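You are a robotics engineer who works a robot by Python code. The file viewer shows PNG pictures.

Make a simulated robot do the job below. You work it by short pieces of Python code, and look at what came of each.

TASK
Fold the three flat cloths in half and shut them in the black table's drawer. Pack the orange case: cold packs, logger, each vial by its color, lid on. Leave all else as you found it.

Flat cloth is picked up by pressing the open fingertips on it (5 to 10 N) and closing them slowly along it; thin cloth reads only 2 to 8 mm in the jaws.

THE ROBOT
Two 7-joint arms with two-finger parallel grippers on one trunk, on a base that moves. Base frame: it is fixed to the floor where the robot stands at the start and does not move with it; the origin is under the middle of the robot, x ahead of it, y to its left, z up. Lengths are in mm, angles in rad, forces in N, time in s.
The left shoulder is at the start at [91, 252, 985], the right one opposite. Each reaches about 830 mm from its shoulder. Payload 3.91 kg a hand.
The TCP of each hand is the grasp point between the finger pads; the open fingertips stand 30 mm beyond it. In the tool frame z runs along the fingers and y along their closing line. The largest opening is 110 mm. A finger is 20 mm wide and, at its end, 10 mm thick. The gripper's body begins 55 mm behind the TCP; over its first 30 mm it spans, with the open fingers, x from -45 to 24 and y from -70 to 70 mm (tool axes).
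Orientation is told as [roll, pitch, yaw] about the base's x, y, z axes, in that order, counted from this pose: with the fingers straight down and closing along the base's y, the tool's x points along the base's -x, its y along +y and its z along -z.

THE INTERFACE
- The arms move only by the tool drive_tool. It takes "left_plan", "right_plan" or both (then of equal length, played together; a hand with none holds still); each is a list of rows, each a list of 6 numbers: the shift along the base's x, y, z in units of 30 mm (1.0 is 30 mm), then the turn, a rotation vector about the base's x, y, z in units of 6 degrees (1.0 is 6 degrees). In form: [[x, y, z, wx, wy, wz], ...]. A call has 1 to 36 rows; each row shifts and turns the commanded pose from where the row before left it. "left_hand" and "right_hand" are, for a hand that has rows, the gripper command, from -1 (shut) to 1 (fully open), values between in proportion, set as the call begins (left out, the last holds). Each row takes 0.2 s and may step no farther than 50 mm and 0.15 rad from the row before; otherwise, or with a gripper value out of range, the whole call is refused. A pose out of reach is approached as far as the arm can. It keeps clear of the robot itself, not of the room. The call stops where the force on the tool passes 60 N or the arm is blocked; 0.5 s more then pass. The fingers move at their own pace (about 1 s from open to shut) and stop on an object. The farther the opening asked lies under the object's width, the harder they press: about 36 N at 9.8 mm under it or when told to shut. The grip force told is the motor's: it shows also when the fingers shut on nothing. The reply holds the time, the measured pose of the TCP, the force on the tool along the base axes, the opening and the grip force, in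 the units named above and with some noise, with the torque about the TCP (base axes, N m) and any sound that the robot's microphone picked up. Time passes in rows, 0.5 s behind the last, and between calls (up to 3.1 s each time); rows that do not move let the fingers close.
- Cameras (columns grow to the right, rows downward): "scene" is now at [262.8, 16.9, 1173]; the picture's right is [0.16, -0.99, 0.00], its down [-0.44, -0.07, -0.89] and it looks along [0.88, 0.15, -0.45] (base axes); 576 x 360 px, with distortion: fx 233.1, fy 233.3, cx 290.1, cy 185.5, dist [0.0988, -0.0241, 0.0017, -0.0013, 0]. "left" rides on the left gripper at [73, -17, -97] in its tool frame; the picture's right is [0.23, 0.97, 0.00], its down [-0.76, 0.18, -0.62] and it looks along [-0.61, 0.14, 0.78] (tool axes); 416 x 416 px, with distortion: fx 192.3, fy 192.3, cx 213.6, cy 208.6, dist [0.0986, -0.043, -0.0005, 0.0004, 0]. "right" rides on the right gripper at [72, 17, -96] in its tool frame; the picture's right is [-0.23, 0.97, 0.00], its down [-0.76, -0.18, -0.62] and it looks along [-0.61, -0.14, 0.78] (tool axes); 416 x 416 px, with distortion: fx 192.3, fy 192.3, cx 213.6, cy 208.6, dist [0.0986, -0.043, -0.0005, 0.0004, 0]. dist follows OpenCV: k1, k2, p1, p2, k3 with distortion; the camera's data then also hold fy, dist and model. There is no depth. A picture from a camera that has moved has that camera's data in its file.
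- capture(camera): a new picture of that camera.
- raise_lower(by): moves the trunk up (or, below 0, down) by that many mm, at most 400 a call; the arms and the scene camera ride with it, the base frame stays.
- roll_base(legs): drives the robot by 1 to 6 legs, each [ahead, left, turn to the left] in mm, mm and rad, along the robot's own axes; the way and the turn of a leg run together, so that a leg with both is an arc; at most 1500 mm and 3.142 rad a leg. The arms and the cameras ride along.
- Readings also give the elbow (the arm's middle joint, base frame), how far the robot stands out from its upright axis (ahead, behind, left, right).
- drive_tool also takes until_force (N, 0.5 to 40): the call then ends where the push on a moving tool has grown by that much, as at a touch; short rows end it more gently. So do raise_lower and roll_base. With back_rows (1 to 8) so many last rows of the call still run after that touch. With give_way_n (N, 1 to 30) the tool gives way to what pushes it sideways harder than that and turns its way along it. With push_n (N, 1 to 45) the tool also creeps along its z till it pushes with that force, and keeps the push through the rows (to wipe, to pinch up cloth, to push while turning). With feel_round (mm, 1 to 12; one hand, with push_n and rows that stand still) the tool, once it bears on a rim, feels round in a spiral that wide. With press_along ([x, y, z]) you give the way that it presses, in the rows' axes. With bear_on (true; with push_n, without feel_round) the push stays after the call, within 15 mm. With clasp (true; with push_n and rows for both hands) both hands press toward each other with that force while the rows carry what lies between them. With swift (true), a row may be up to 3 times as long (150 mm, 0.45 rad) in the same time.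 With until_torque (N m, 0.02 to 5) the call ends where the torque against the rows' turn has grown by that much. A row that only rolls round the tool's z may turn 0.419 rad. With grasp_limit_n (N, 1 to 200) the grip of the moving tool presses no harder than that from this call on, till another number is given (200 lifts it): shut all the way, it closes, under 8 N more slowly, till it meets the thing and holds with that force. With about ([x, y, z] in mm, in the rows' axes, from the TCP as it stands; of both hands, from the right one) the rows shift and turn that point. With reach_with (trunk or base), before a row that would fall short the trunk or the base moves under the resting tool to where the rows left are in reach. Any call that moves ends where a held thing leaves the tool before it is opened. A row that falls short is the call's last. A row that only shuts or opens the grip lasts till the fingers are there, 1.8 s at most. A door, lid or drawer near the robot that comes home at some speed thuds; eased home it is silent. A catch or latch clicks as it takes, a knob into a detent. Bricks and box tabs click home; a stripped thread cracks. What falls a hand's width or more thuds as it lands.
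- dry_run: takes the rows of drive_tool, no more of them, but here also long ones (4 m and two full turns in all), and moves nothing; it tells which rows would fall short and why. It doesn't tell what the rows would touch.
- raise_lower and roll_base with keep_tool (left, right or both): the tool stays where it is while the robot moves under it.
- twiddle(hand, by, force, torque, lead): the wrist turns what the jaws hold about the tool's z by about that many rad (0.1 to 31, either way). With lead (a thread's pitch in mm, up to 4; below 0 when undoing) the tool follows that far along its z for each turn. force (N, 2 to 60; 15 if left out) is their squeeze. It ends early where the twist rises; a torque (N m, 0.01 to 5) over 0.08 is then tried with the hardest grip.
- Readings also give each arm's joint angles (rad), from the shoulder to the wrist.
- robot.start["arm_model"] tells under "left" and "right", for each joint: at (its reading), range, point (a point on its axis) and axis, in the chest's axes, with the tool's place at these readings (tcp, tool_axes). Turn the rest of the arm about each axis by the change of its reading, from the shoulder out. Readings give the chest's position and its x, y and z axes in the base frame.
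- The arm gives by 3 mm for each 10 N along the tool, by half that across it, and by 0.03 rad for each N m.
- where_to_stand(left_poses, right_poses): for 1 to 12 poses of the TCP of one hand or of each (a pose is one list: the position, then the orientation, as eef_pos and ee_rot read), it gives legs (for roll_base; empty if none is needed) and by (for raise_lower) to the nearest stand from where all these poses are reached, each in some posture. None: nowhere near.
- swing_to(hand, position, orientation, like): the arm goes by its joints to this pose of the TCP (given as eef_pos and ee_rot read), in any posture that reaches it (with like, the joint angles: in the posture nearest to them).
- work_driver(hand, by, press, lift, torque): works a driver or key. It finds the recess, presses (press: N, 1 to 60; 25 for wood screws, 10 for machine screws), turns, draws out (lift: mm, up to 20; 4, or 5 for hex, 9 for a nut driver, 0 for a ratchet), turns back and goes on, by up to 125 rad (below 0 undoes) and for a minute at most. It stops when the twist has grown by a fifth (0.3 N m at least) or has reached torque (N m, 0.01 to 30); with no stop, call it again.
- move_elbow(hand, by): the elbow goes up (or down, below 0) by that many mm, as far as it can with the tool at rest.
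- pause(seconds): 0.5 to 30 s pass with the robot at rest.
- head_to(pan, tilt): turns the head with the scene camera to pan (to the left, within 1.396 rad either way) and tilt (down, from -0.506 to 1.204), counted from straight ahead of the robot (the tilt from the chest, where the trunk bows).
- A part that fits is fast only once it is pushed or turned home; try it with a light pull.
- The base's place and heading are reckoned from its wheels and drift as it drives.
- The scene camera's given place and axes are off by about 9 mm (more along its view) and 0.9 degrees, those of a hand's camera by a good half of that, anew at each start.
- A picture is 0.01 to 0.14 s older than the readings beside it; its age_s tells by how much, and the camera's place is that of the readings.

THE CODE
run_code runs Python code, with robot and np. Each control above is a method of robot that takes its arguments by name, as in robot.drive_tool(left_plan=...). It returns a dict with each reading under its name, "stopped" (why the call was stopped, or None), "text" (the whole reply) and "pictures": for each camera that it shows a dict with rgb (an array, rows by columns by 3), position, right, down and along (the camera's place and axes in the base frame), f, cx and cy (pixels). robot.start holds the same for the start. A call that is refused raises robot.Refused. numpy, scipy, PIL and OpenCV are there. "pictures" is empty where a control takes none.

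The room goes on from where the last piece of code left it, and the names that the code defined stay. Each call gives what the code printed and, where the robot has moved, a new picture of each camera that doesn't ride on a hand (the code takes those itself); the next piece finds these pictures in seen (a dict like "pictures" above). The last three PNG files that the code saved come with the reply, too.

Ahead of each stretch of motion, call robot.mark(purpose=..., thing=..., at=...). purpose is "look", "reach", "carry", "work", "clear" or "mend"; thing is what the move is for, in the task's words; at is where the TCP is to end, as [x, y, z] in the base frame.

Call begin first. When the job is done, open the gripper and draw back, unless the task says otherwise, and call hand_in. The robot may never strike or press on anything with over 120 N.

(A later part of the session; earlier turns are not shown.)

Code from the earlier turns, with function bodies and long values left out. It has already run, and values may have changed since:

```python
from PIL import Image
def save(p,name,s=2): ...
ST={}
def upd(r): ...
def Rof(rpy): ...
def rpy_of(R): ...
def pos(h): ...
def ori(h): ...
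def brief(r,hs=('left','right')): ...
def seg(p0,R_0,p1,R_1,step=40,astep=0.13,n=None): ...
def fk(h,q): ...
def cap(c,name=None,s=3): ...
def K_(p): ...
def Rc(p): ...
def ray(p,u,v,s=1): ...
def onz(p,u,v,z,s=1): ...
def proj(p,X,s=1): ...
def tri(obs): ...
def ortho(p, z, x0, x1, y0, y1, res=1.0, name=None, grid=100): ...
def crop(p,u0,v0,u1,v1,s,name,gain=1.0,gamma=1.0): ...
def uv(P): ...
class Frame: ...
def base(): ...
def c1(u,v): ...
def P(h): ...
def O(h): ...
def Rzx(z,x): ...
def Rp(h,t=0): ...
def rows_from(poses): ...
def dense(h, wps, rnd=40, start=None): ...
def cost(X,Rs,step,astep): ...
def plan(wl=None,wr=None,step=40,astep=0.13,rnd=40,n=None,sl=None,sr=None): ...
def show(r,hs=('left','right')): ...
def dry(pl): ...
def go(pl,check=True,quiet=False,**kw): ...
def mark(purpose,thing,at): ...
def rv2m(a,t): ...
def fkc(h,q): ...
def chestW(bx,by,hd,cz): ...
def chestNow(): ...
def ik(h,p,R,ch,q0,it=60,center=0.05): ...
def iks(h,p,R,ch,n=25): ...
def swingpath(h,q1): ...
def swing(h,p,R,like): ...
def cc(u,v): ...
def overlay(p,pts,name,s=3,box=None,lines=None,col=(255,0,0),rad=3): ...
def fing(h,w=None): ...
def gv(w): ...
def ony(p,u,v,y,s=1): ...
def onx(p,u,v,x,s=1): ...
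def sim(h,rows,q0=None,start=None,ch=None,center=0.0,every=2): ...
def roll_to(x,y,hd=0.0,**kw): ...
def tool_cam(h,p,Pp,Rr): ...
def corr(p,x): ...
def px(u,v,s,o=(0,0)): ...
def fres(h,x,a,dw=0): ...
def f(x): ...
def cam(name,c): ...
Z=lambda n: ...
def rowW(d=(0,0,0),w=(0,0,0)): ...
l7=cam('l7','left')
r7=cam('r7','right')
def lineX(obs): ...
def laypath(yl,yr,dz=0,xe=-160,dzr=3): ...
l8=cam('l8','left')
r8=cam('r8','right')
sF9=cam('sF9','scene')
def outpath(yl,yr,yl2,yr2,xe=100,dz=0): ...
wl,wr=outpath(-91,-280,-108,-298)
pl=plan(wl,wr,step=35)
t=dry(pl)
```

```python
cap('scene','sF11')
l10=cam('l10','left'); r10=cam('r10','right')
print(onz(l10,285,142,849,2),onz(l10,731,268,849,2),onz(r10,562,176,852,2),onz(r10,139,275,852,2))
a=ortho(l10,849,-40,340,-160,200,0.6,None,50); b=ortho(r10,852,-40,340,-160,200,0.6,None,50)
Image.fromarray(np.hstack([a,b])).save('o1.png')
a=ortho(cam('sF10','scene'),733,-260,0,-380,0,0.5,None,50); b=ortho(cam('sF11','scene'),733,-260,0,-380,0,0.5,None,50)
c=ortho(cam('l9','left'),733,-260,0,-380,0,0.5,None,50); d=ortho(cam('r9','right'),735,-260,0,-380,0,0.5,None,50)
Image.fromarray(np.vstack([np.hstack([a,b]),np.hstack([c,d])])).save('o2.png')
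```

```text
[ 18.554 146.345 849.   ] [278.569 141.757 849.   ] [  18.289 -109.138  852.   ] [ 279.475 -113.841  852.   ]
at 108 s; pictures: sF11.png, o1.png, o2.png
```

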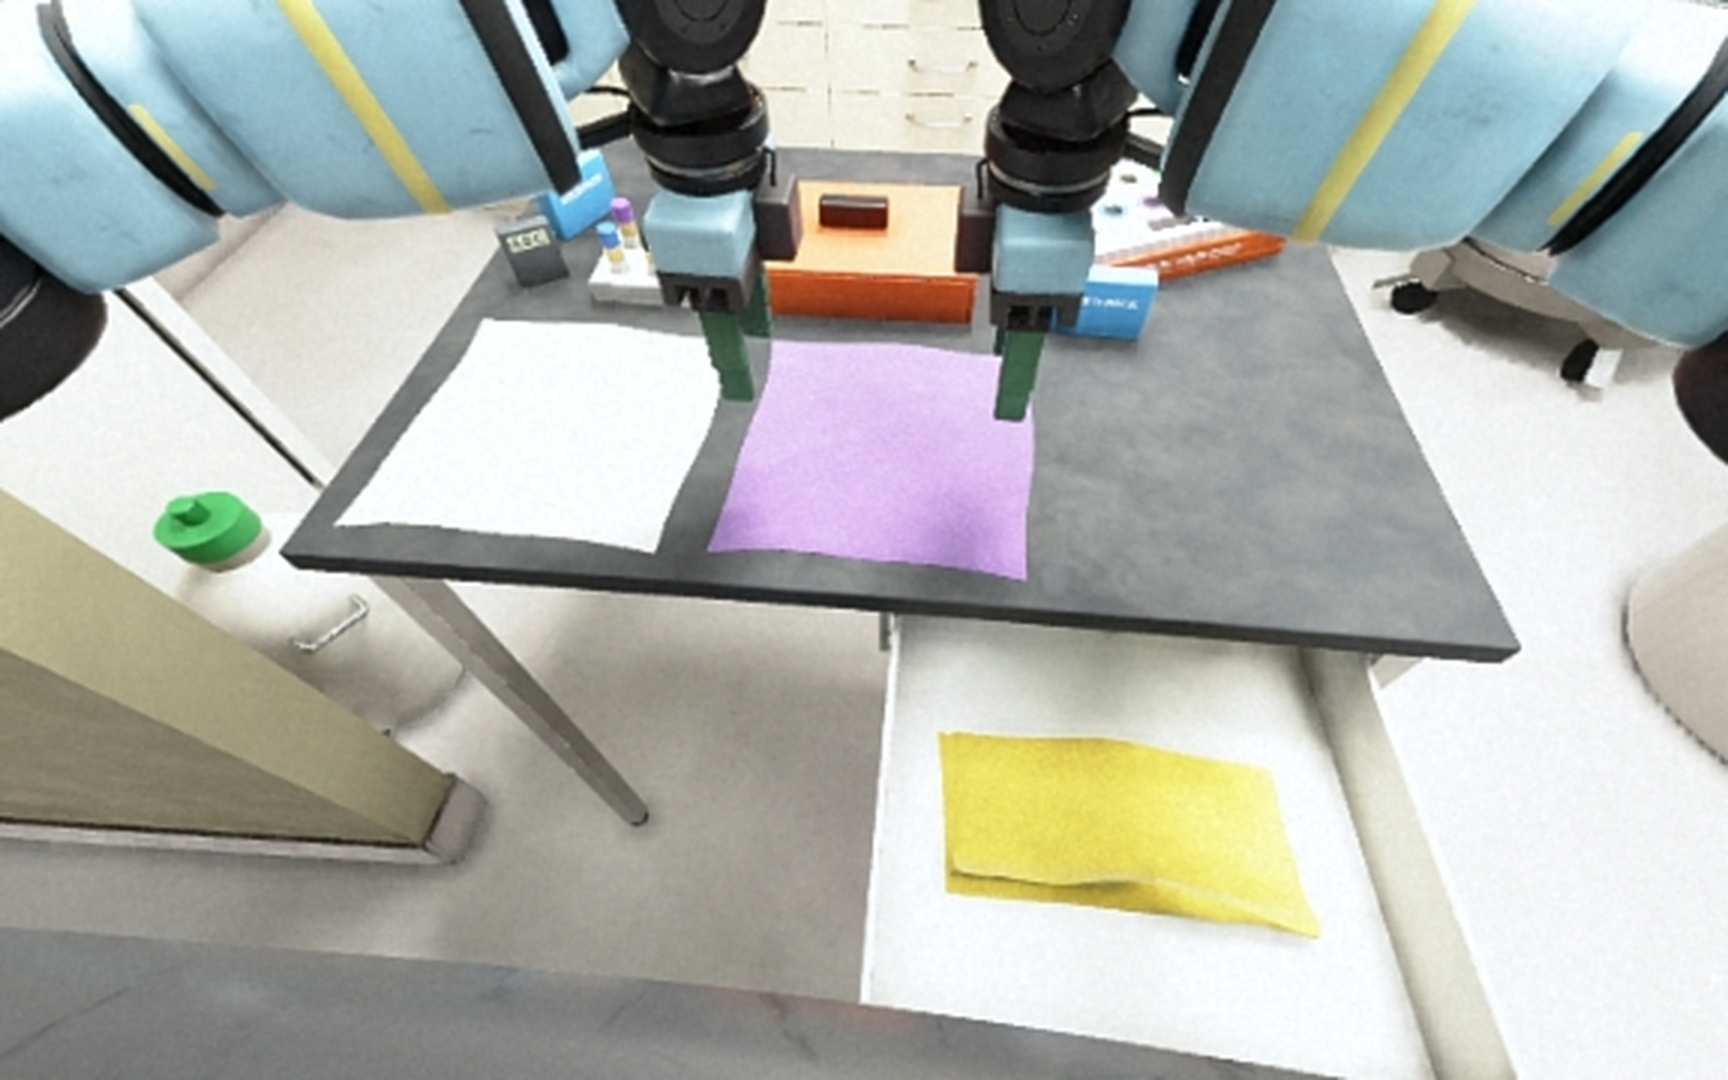

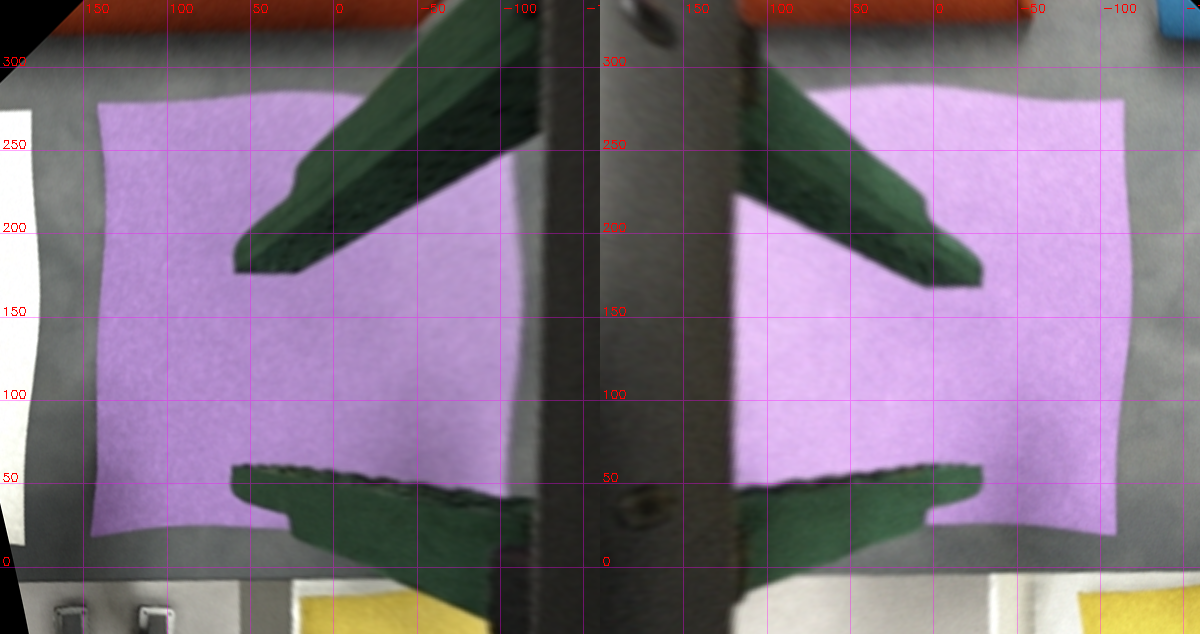

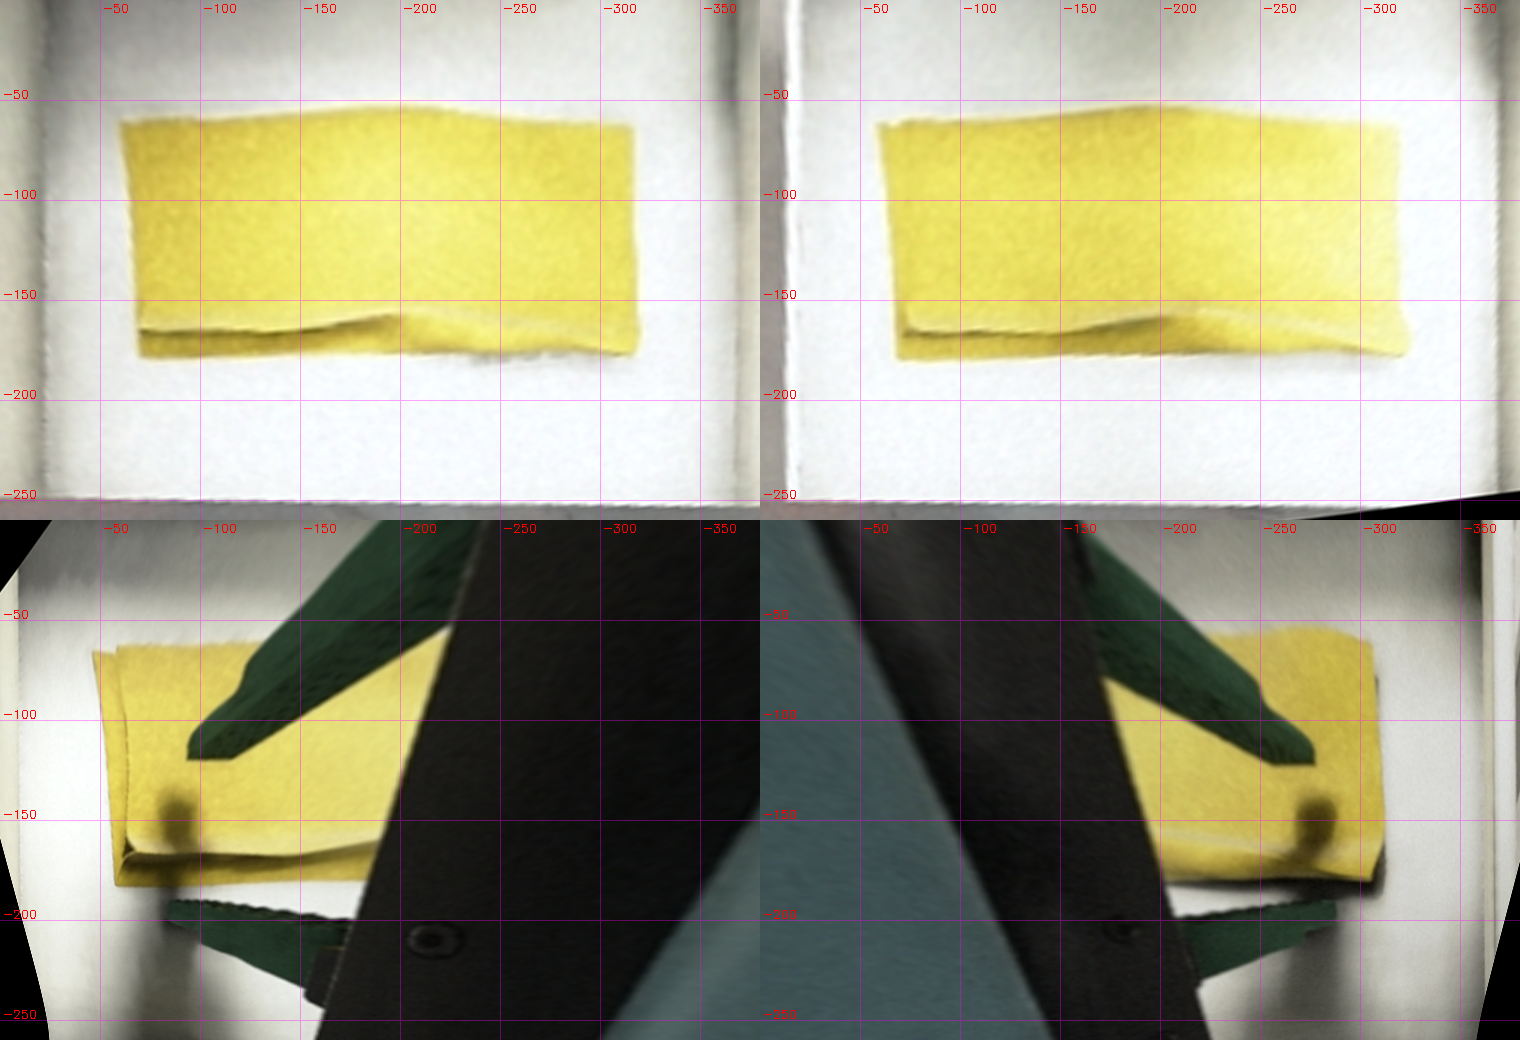

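```python
mark('reach','purple cloth',[151,-85,880])
pl=plan([([146,107,940],Rp('left',-0.5)),([150.5,106,889],None)],[([147,-84,943],Rp('right',0.4)),([151.5,-85,892],None)],step=30)
t=dry(pl); print(t)
if 'every row' in t:
    go(pl,check=False)
    mark('work','purple cloth',[151,-85,880])
    r=go({'left_plan':Z(6),'right_plan':Z(6)},check=False,push_n=7)
    cap('left','l11',2); cap('right','r11',2)
    a=ortho(cam('l11','left'),849,-40,340,-160,200,0.6,None,50); b=ortho(cam('r11','right'),852,-40,340,-160,200,0.6,None,50)
    Image.fromarray(np.hstack([a,b])).save('o1.png')
```

```text
every row is in reach
t 109.0 stopped: None base [-477.  -32.] -0.008
  left [151.1 106.2 889.1] z [-0.009 -0.002 -1.   ] x [-0.004  1.    -0.002] F [ 0.2 -0.1  0.2] T [ 0.02  0.04 -0.01] w 56.2 g 0.1 elb [ -93.  291. 1103.]
  right [151.5 -84.9 892.3] z [ 0.005 -0.003 -1.   ] x [ 0.002 -1.     0.003] F [-0.3 -0.6  0. ] T [ 0.07 -0.03  0.01] w 55.6 g 0.0 elb [ -89. -279. 1105.]
  > left joints allow a turn about the tool's z of: [2.094, -3.84]
  > right joints allow a turn about the tool's z of: [3.84, -2.094]
t 110.3 stopped: None base [-477.  -32.] -0.008
  left [150.4 105.7 879.4] z [-0.007 -0.003 -1.   ] x [-0.004  1.    -0.003] F [0.8 0.7 7.7] T [ 0.07  0.02 -0.02] w 56.4 g 0.7 elb [ -93.  290. 1097.]
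  right [151.  -85.1 882.1] z [ 0.009 -0.004 -1.   ] x [ 0.002 -1.     0.004] F [ 0.7 -0.8  8.5] T [-0.02  0.03  0.02] w 55.6 g 0.0 elb [ -89. -278. 1099.]
  > left joints allow a turn about the tool's z of: [2.094, -3.84]
  > right joints allow a turn about the tool's z of: [3.84, -2.094]
at 110 s; pictures: scene, l11.png, r11.png, o1.png
```

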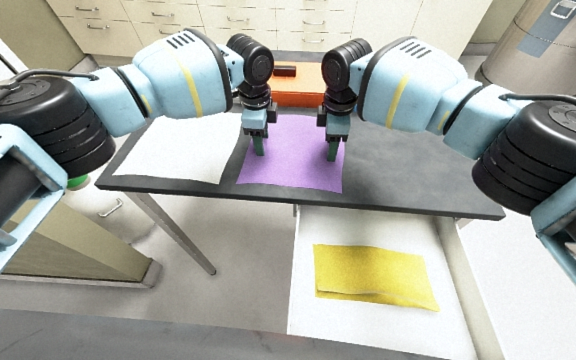

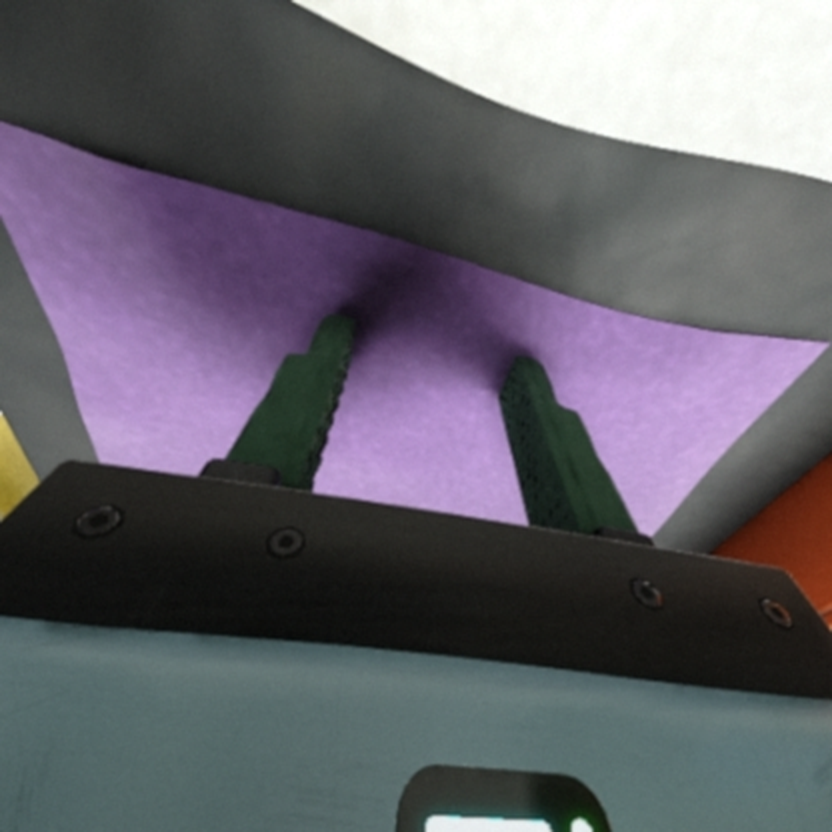

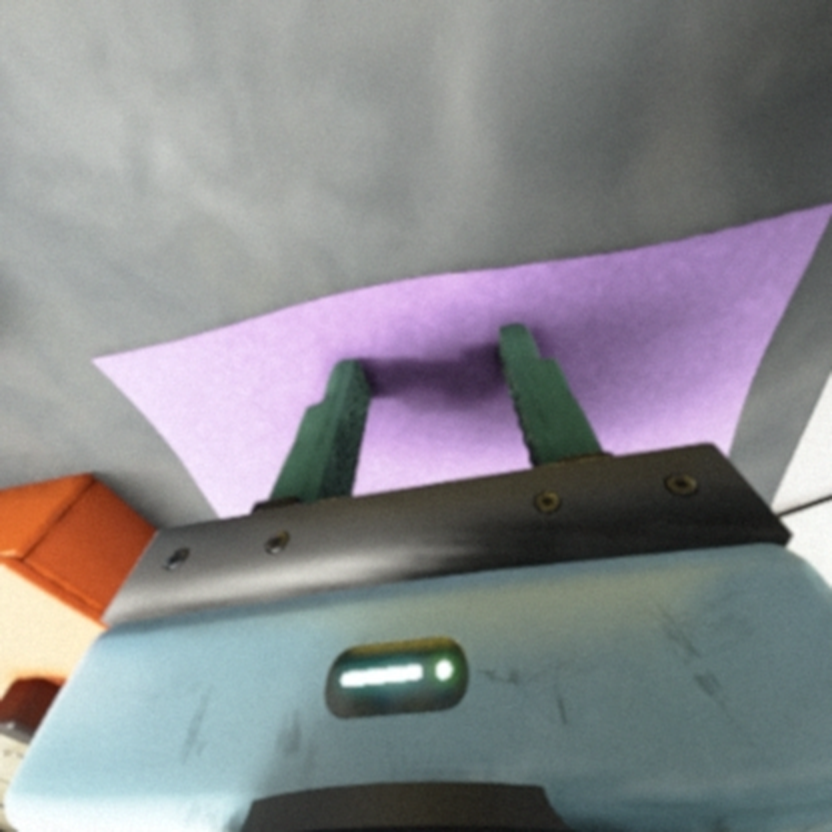

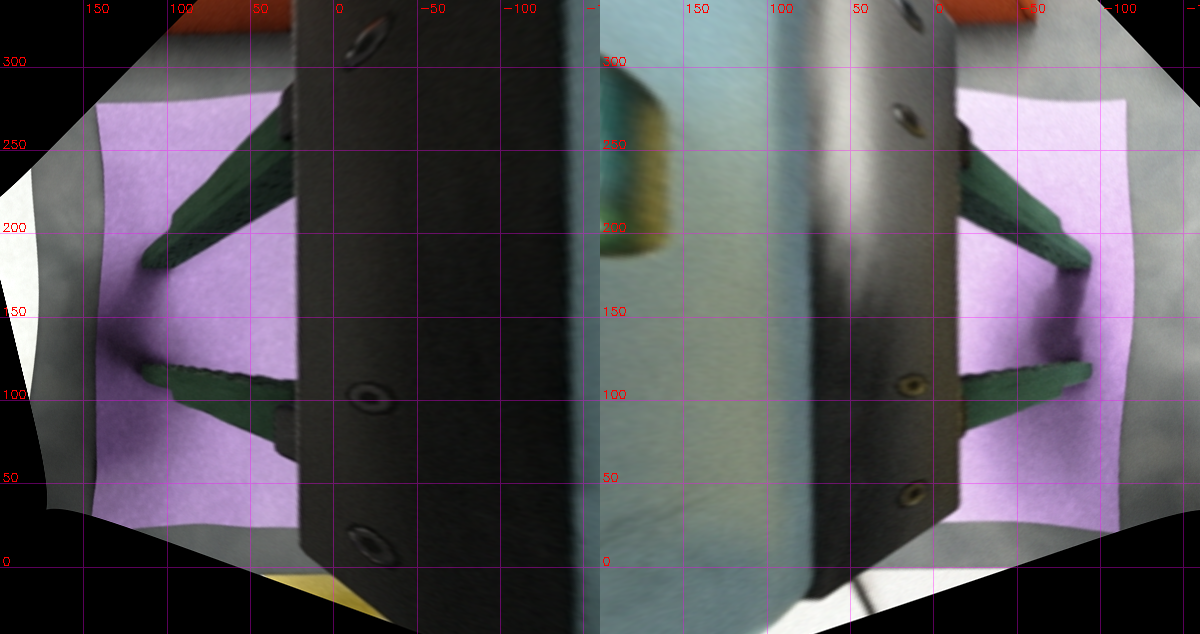

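```python
r=go({'left_plan':Z(5),'right_plan':Z(5)},check=False,push_n=7,left_hand=-1,right_hand=-1,grasp_limit_n=30)
cap('left','l12',2); cap('right','r12',2); p=cap('scene','sF12')
a=ortho(cam('l12','left'),849,-40,340,-160,200,0.6,None,50); b=ortho(cam('r12','right'),852,-40,340,-160,200,0.6,None,50)
Image.fromarray(np.hstack([a,b])).save('o1.png'); crop(p,220,100,370,200,10,'c1')
```

```text
t 113.1 stopped: None base [-477.  -32.] -0.008
  left [148.5 105.3 879.3] z [-0.01  -0.002 -1.   ] x [ 0.     1.    -0.002] F [-4.8 -0.5  7. ] T [0.01 0.09 0.03] w 2.2 g 36.4 elb [ -93.  290. 1097.]
  right [150.7 -84.7 882.2] z [ 0.014  0.007 -1.   ] x [-0.004 -1.    -0.007] F [1.  0.9 6.6] T [ 0.07 -0.01  0.04] w 2.8 g 36.0 elb [ -89. -280. 1098.]
  > left joints allow a turn about the tool's z of: [2.094, -3.84]
  > right joints allow a turn about the tool's z of: [3.84, -2.094]
at 113 s; pictures: scene, sF12.png, o1.png, c1.png
```

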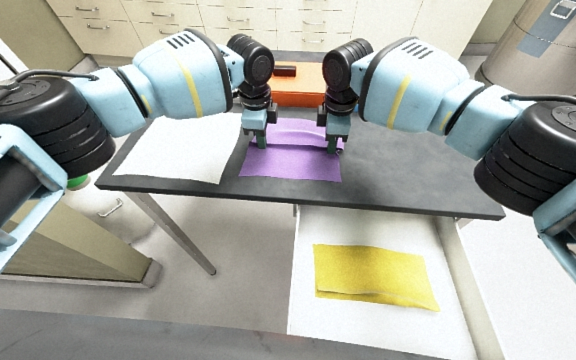

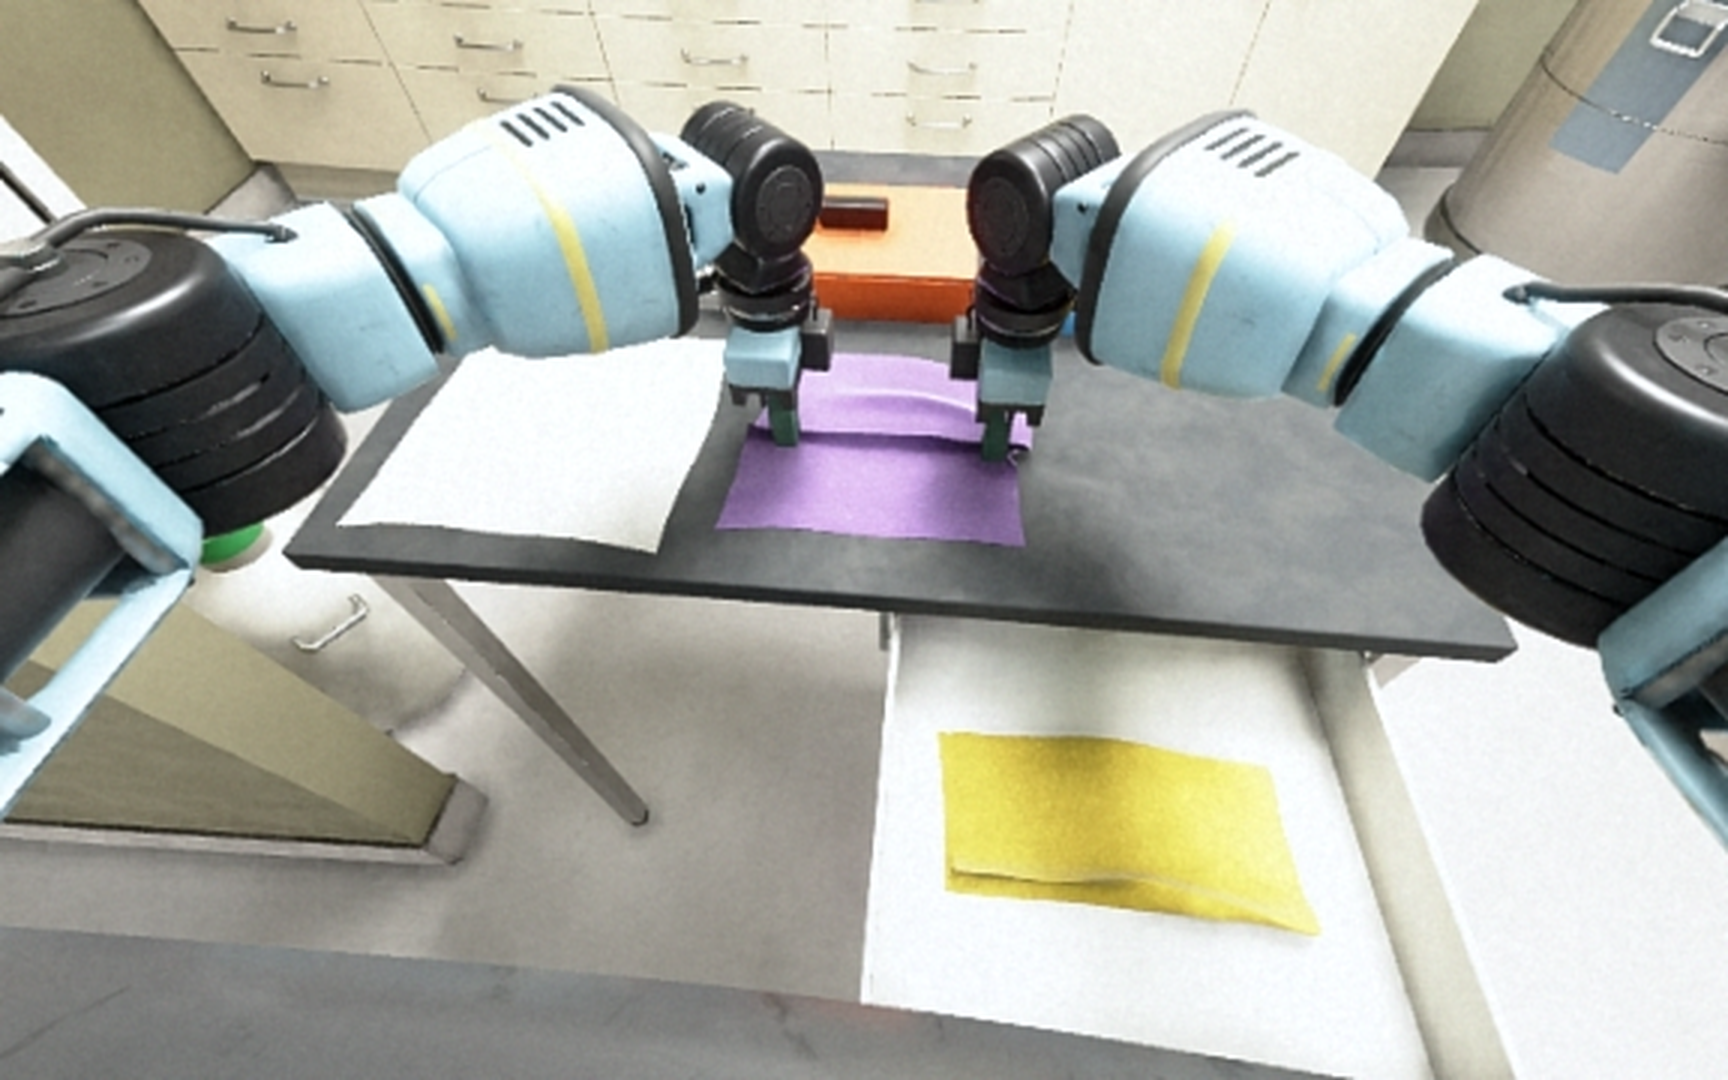

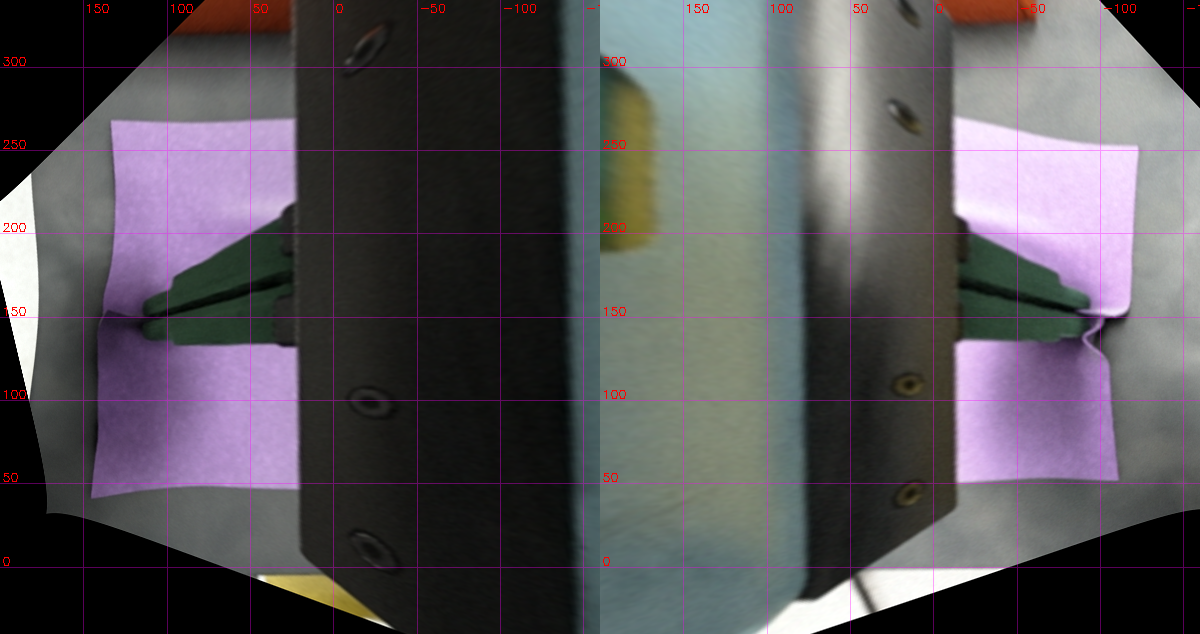

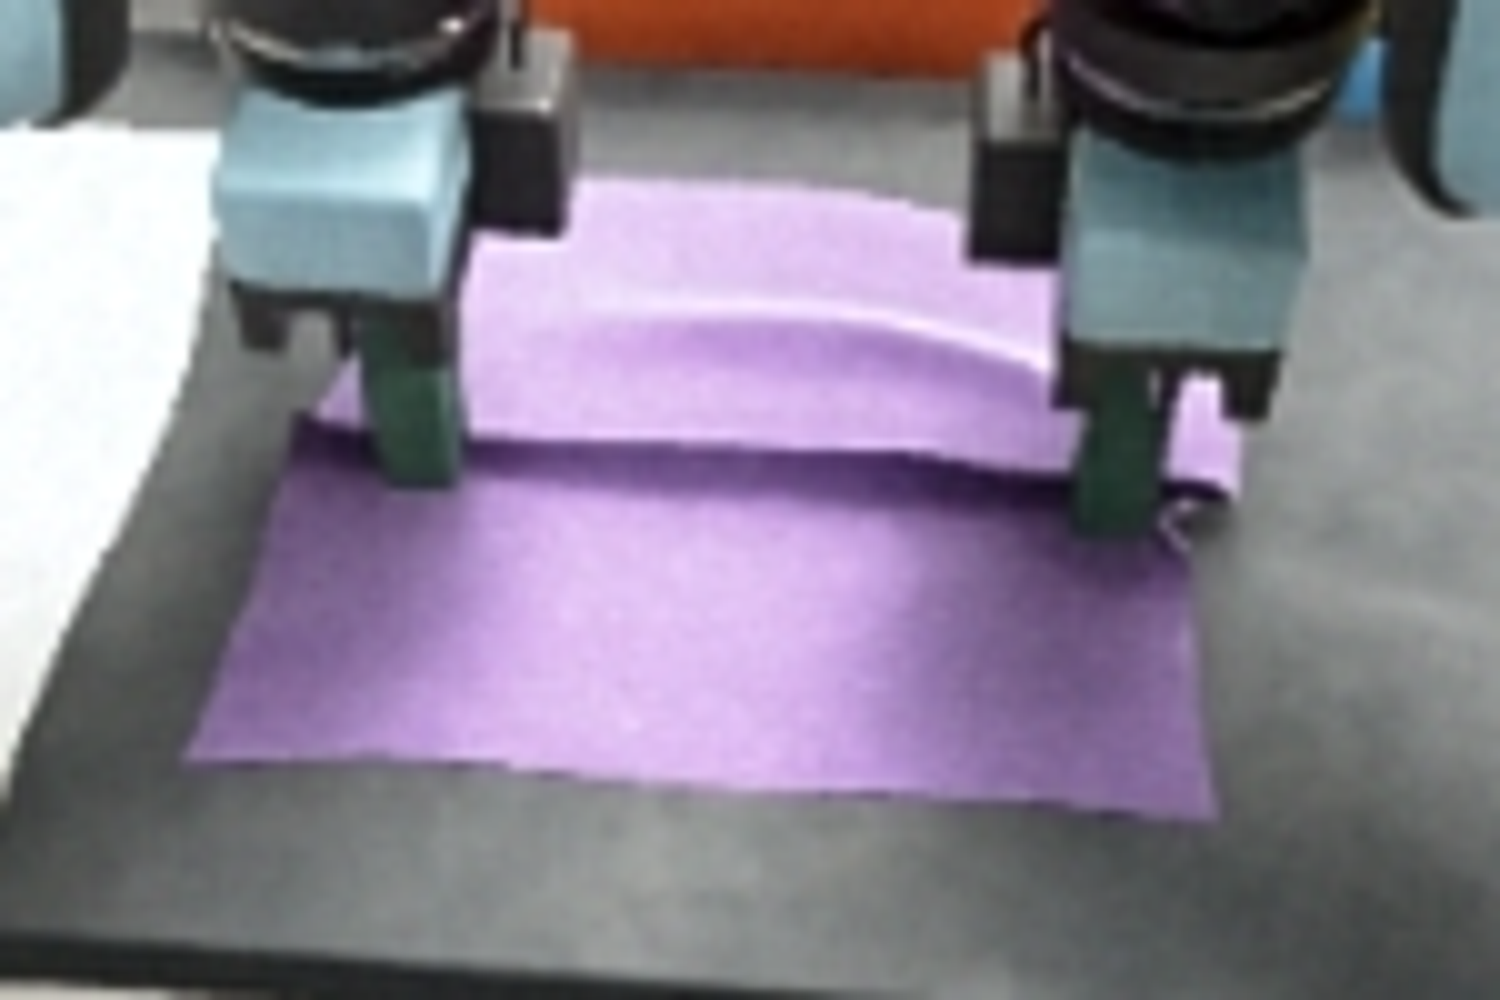

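```python
wl0=[([150,104.5,960],Rp('left')),([136,92,1016],None),([-24,-92,1000],None)]
wr0=[([151,-83.5,963],Rp('right')),([137,-95,1019],None),([-24,-278,1002],None)]
wl,wr=laypath(-92,-278,dz=6,xe=-154,dzr=2)
pl=plan(wl0+wl[1:],wr0+wr[1:],step=28); t=dry(pl); print(len(pl['left_plan']),t)
sim('left',pl['left_plan'],every=4); sim('right',pl['right_plan'],every=4);
```

```text
23 every row is in reach
1 [149. 105. 907.] [ 1.93  0.32 -1.53  1.06  1.49 -1.54 -0.82] 0.0 0.47 [ -94.  293. 1111.]
5 [ 131.   86. 1011.] [ 2.08  0.32 -1.47  1.16  1.57 -1.7  -0.73] 0.0 0.31 [ -94.  294. 1162.]
9 [  58.    3. 1008.] [ 2.07  0.25 -1.46  1.41  1.59 -1.7  -0.4 ] 0.0 0.31 [ -89.  271. 1159.]
13 [-14. -80. 995.] [ 2.06  0.09 -1.47  1.52  1.59 -1.67 -0.13] 0.0 0.33 [ -85.  218. 1154.]
17 [-32. -92. 890.] [ 1.91  0.07 -1.61  1.57  1.41 -1.52 -0.06] 0.0 0.47 [ -87.  212. 1100.]
21 [-122.  -92.  826.] [ 1.83  0.04 -1.8   1.89  1.1  -1.49  0.35] 0.0 0.44 [ -93.  203. 1068.]
23 [-162.  -92.  787.] [ 1.75 -0.01 -1.91  1.95  0.94 -1.5   0.51] 0.0 0.39 [-102.  186. 1041.]
1 [151. -84. 910.] [ 1.94  0.08 -1.53  0.87  1.48 -1.53 -0.78] 0.0 0.48 [ -89. -282. 1113.]
5 [ 132. -101. 1014.] [ 2.09  0.17 -1.46  1.03  1.56 -1.7  -0.71] 0.0 0.31 [ -89. -312. 1165.]
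9 [  59. -184. 1011.] [ 2.06  0.54 -1.44  1.57  1.6  -1.72 -0.53] 0.0 0.29 [-121. -430. 1155.]
13 [ -14. -267.  997.] [ 2.02  0.87 -1.42  1.95  1.62 -1.71 -0.49] 0.0 0.3 [-185. -520. 1144.]
17 [ -32. -278.  892.] [ 1.84  0.94 -1.53  2.04  1.39 -1.51 -0.48] 0.0 0.48 [-206. -536. 1101.]
21 [-122. -278.  828.] [ 1.65  1.09 -1.66  2.4   0.92 -1.38 -0.19] 0.0 0.11 [-256. -566. 1072.]
23 [-162. -278.  789.] [ 1.51  1.11 -1.76  2.47  0.62 -1.34 -0.06] 0.0 0.04 [-275. -570. 1051.]
at 113 s; pictures: scene
```

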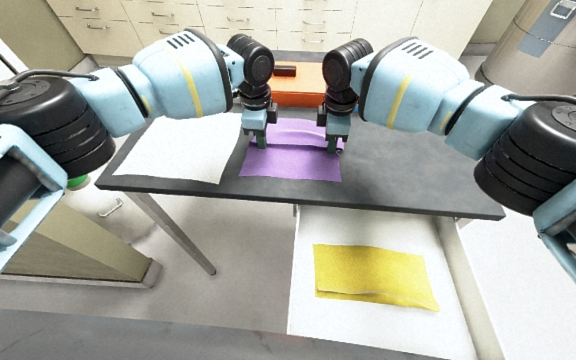

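```python
mark('work','purple cloth',[-26,-278,950])
pl=plan(wl0+[([-26,-92,950],None)],wr0+[([-26,-278,952],None)],step=24,rnd=30)
go(pl)
cap('left','l13',2); cap('right','r13',2); cap('scene','sF13');
```

```text
t 117.2 stopped: None base [-477.  -32.] -0.008
  left [-24.6 -91.7 946.5] z [ 0.002  0.003 -1.   ] x [0.    1.    0.003] F [-0.1 -0.2 -0.2] T [-0.01 -0.02  0.  ] w 2.2 g 36.1 elb [ -84.  211. 1126.]
  right [ -25.9 -278.4  947.6] z [-0.007 -0.008 -1.   ] x [ 0.007 -1.     0.008] F [-0.   0.2 -0.3] T [ 0.03 -0.01  0.01] w 2.8 g 36.1 elb [-197. -531. 1122.]
  > left joints allow a turn about the tool's z of: [2.793, -3.142]
  > right joints allow a turn about the tool's z of: [3.491, -2.443]
at 117 s; pictures: scene, l13.png, r13.png, sF13.png
```

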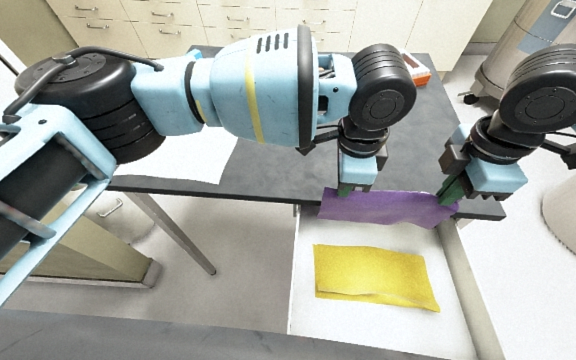

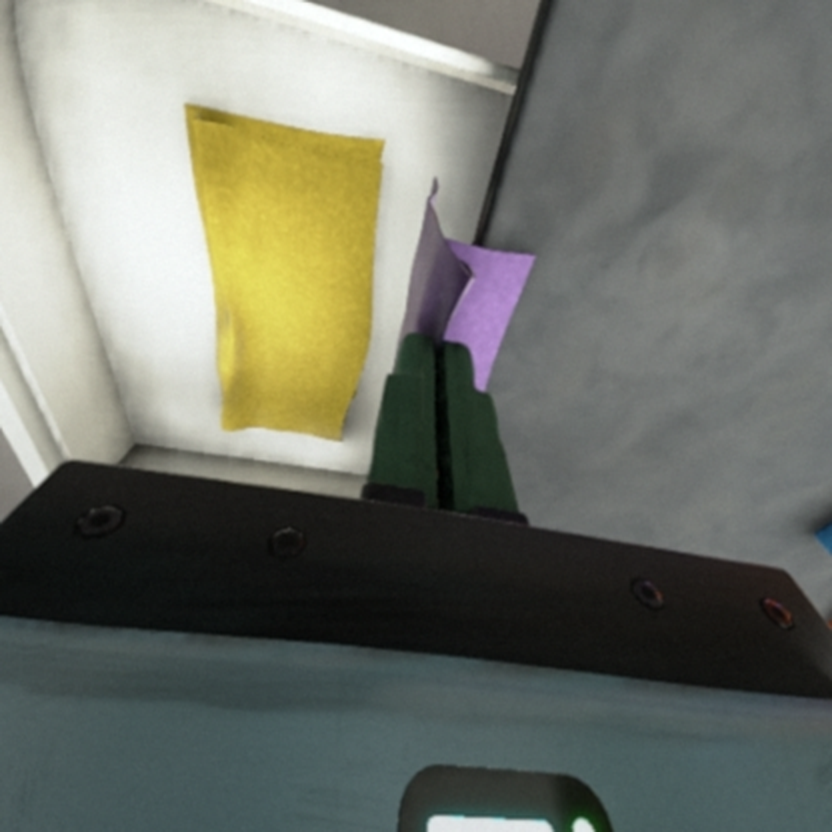

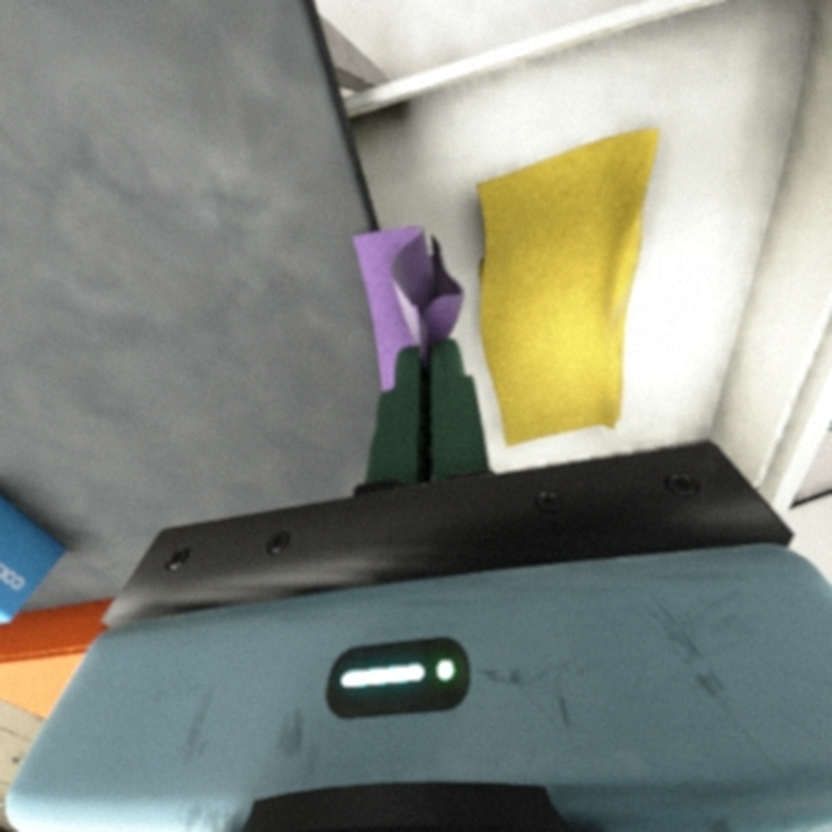

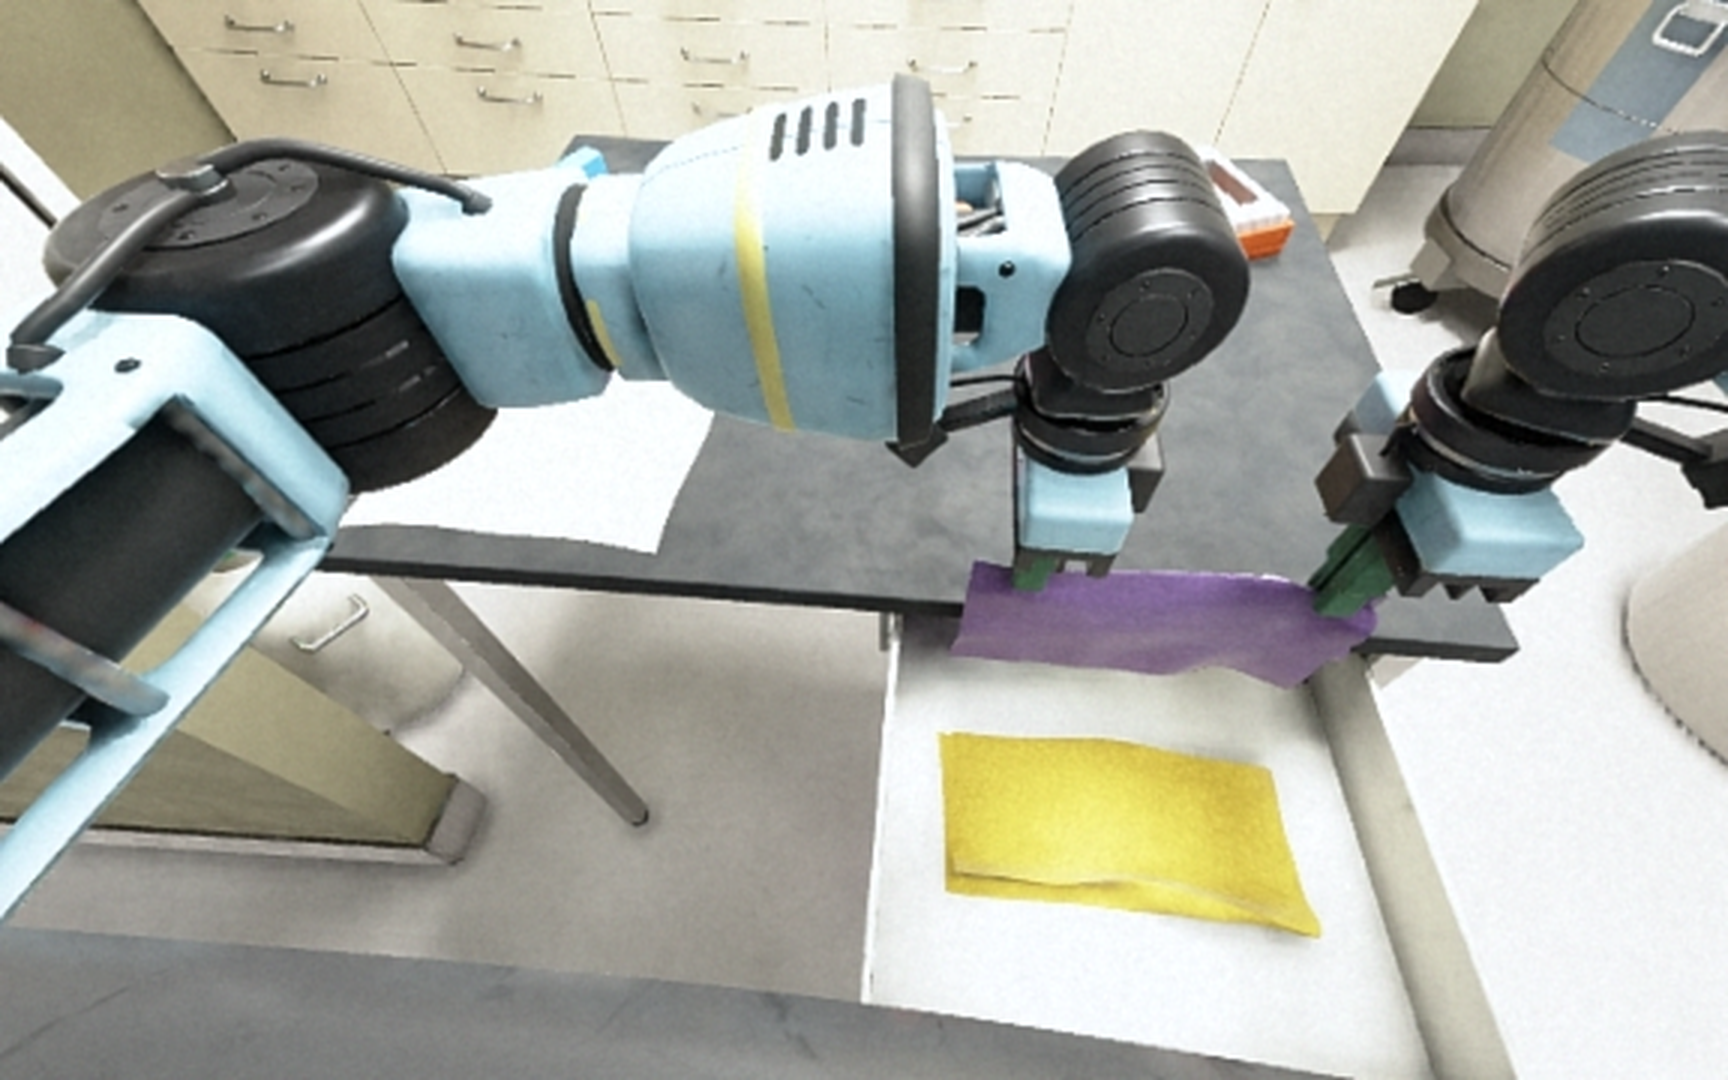

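```python
mark('mend','purple cloth',[-48,-279,985])
pl=plan([([-48,-91,983],Rp('left'))],[([-48,-279,985],Rp('right'))],step=15)
go(pl)
cap('left','l13',2); cap('right','r13',2);
```

```text
t 118.4 stopped: None base [-477.  -32.] -0.008
  left [-47.8 -90.5 983.2] z [ 0.002  0.001 -1.   ] x [0.002 1.    0.001] F [-0.5 -1.3  0. ] T [-0.06 -0.06  0.  ] w 2.2 g 36.7 elb [ -84.  214. 1143.]
  right [ -48.2 -279.   984.7] z [ 0.003  0.002 -1.   ] x [-0.002 -1.    -0.002] F [-0.   1.4  0.2] T [0.09 0.01 0.01] w 2.8 g 36.0 elb [-207. -541. 1136.]
  > left joints allow a turn about the tool's z of: [2.967, -2.967]
  > right joints allow a turn about the tool's z of: [3.316, -2.443]
at 119 s; pictures: scene, l13.png, r13.png
```

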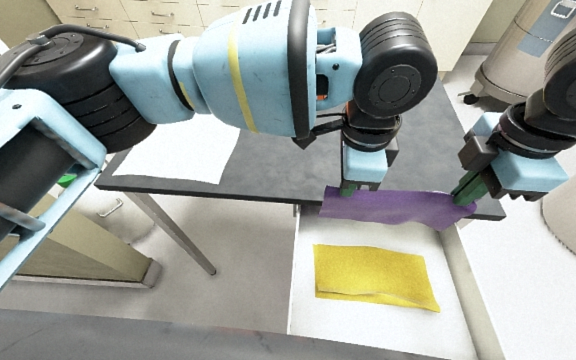

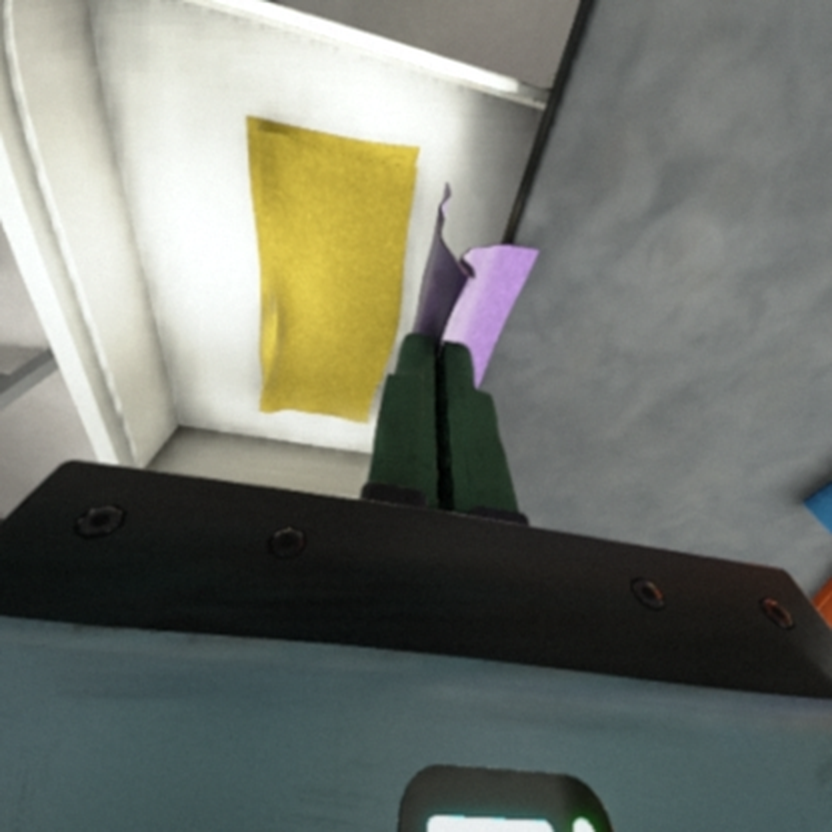

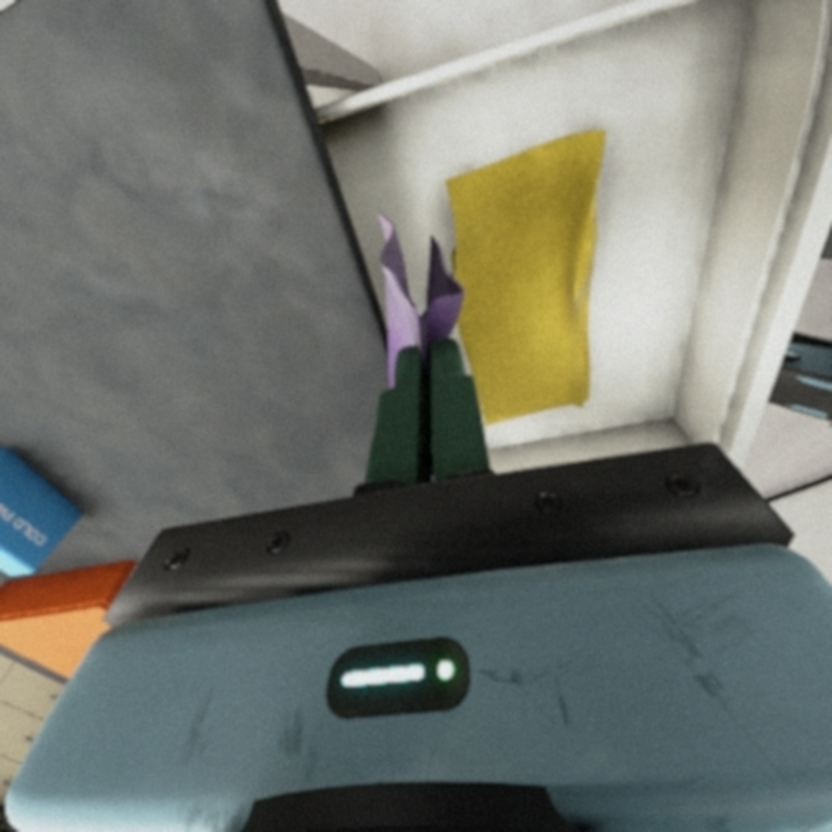

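```python
pl=plan([([-76,-91,984],None),([-70,-91.3,945],None)],[([-76,-279,986],None),([-70,-278.7,947],None)],step=15,rnd=12)
go(pl)
cap('left','l13',2); cap('right','r13',2);
```

```text
t 120.6 stopped: None base [-477.  -32.] -0.008
  left [-69.8 -91.2 944.2] z [-0.005  0.    -1.   ] x [0. 1. 0.] F [-0.2 -0.7  0.1] T [-0.09 -0.04  0.01] w 2.2 g 35.8 elb [ -84.  217. 1123.]
  right [ -69.5 -279.2  947. ] z [ 0.002  0.002 -1.   ] x [-0.002 -1.    -0.002] F [-0.1  0.9  0.3] T [ 0.06 -0.01  0.01] w 2.8 g 36.0 elb [-219. -549. 1119.]
  > left joints allow a turn about the tool's z of: [2.967, -2.967]
  > right joints allow a turn about the tool's z of: [3.316, -2.618]
at 122 s; pictures: scene, l13.png, r13.png
```

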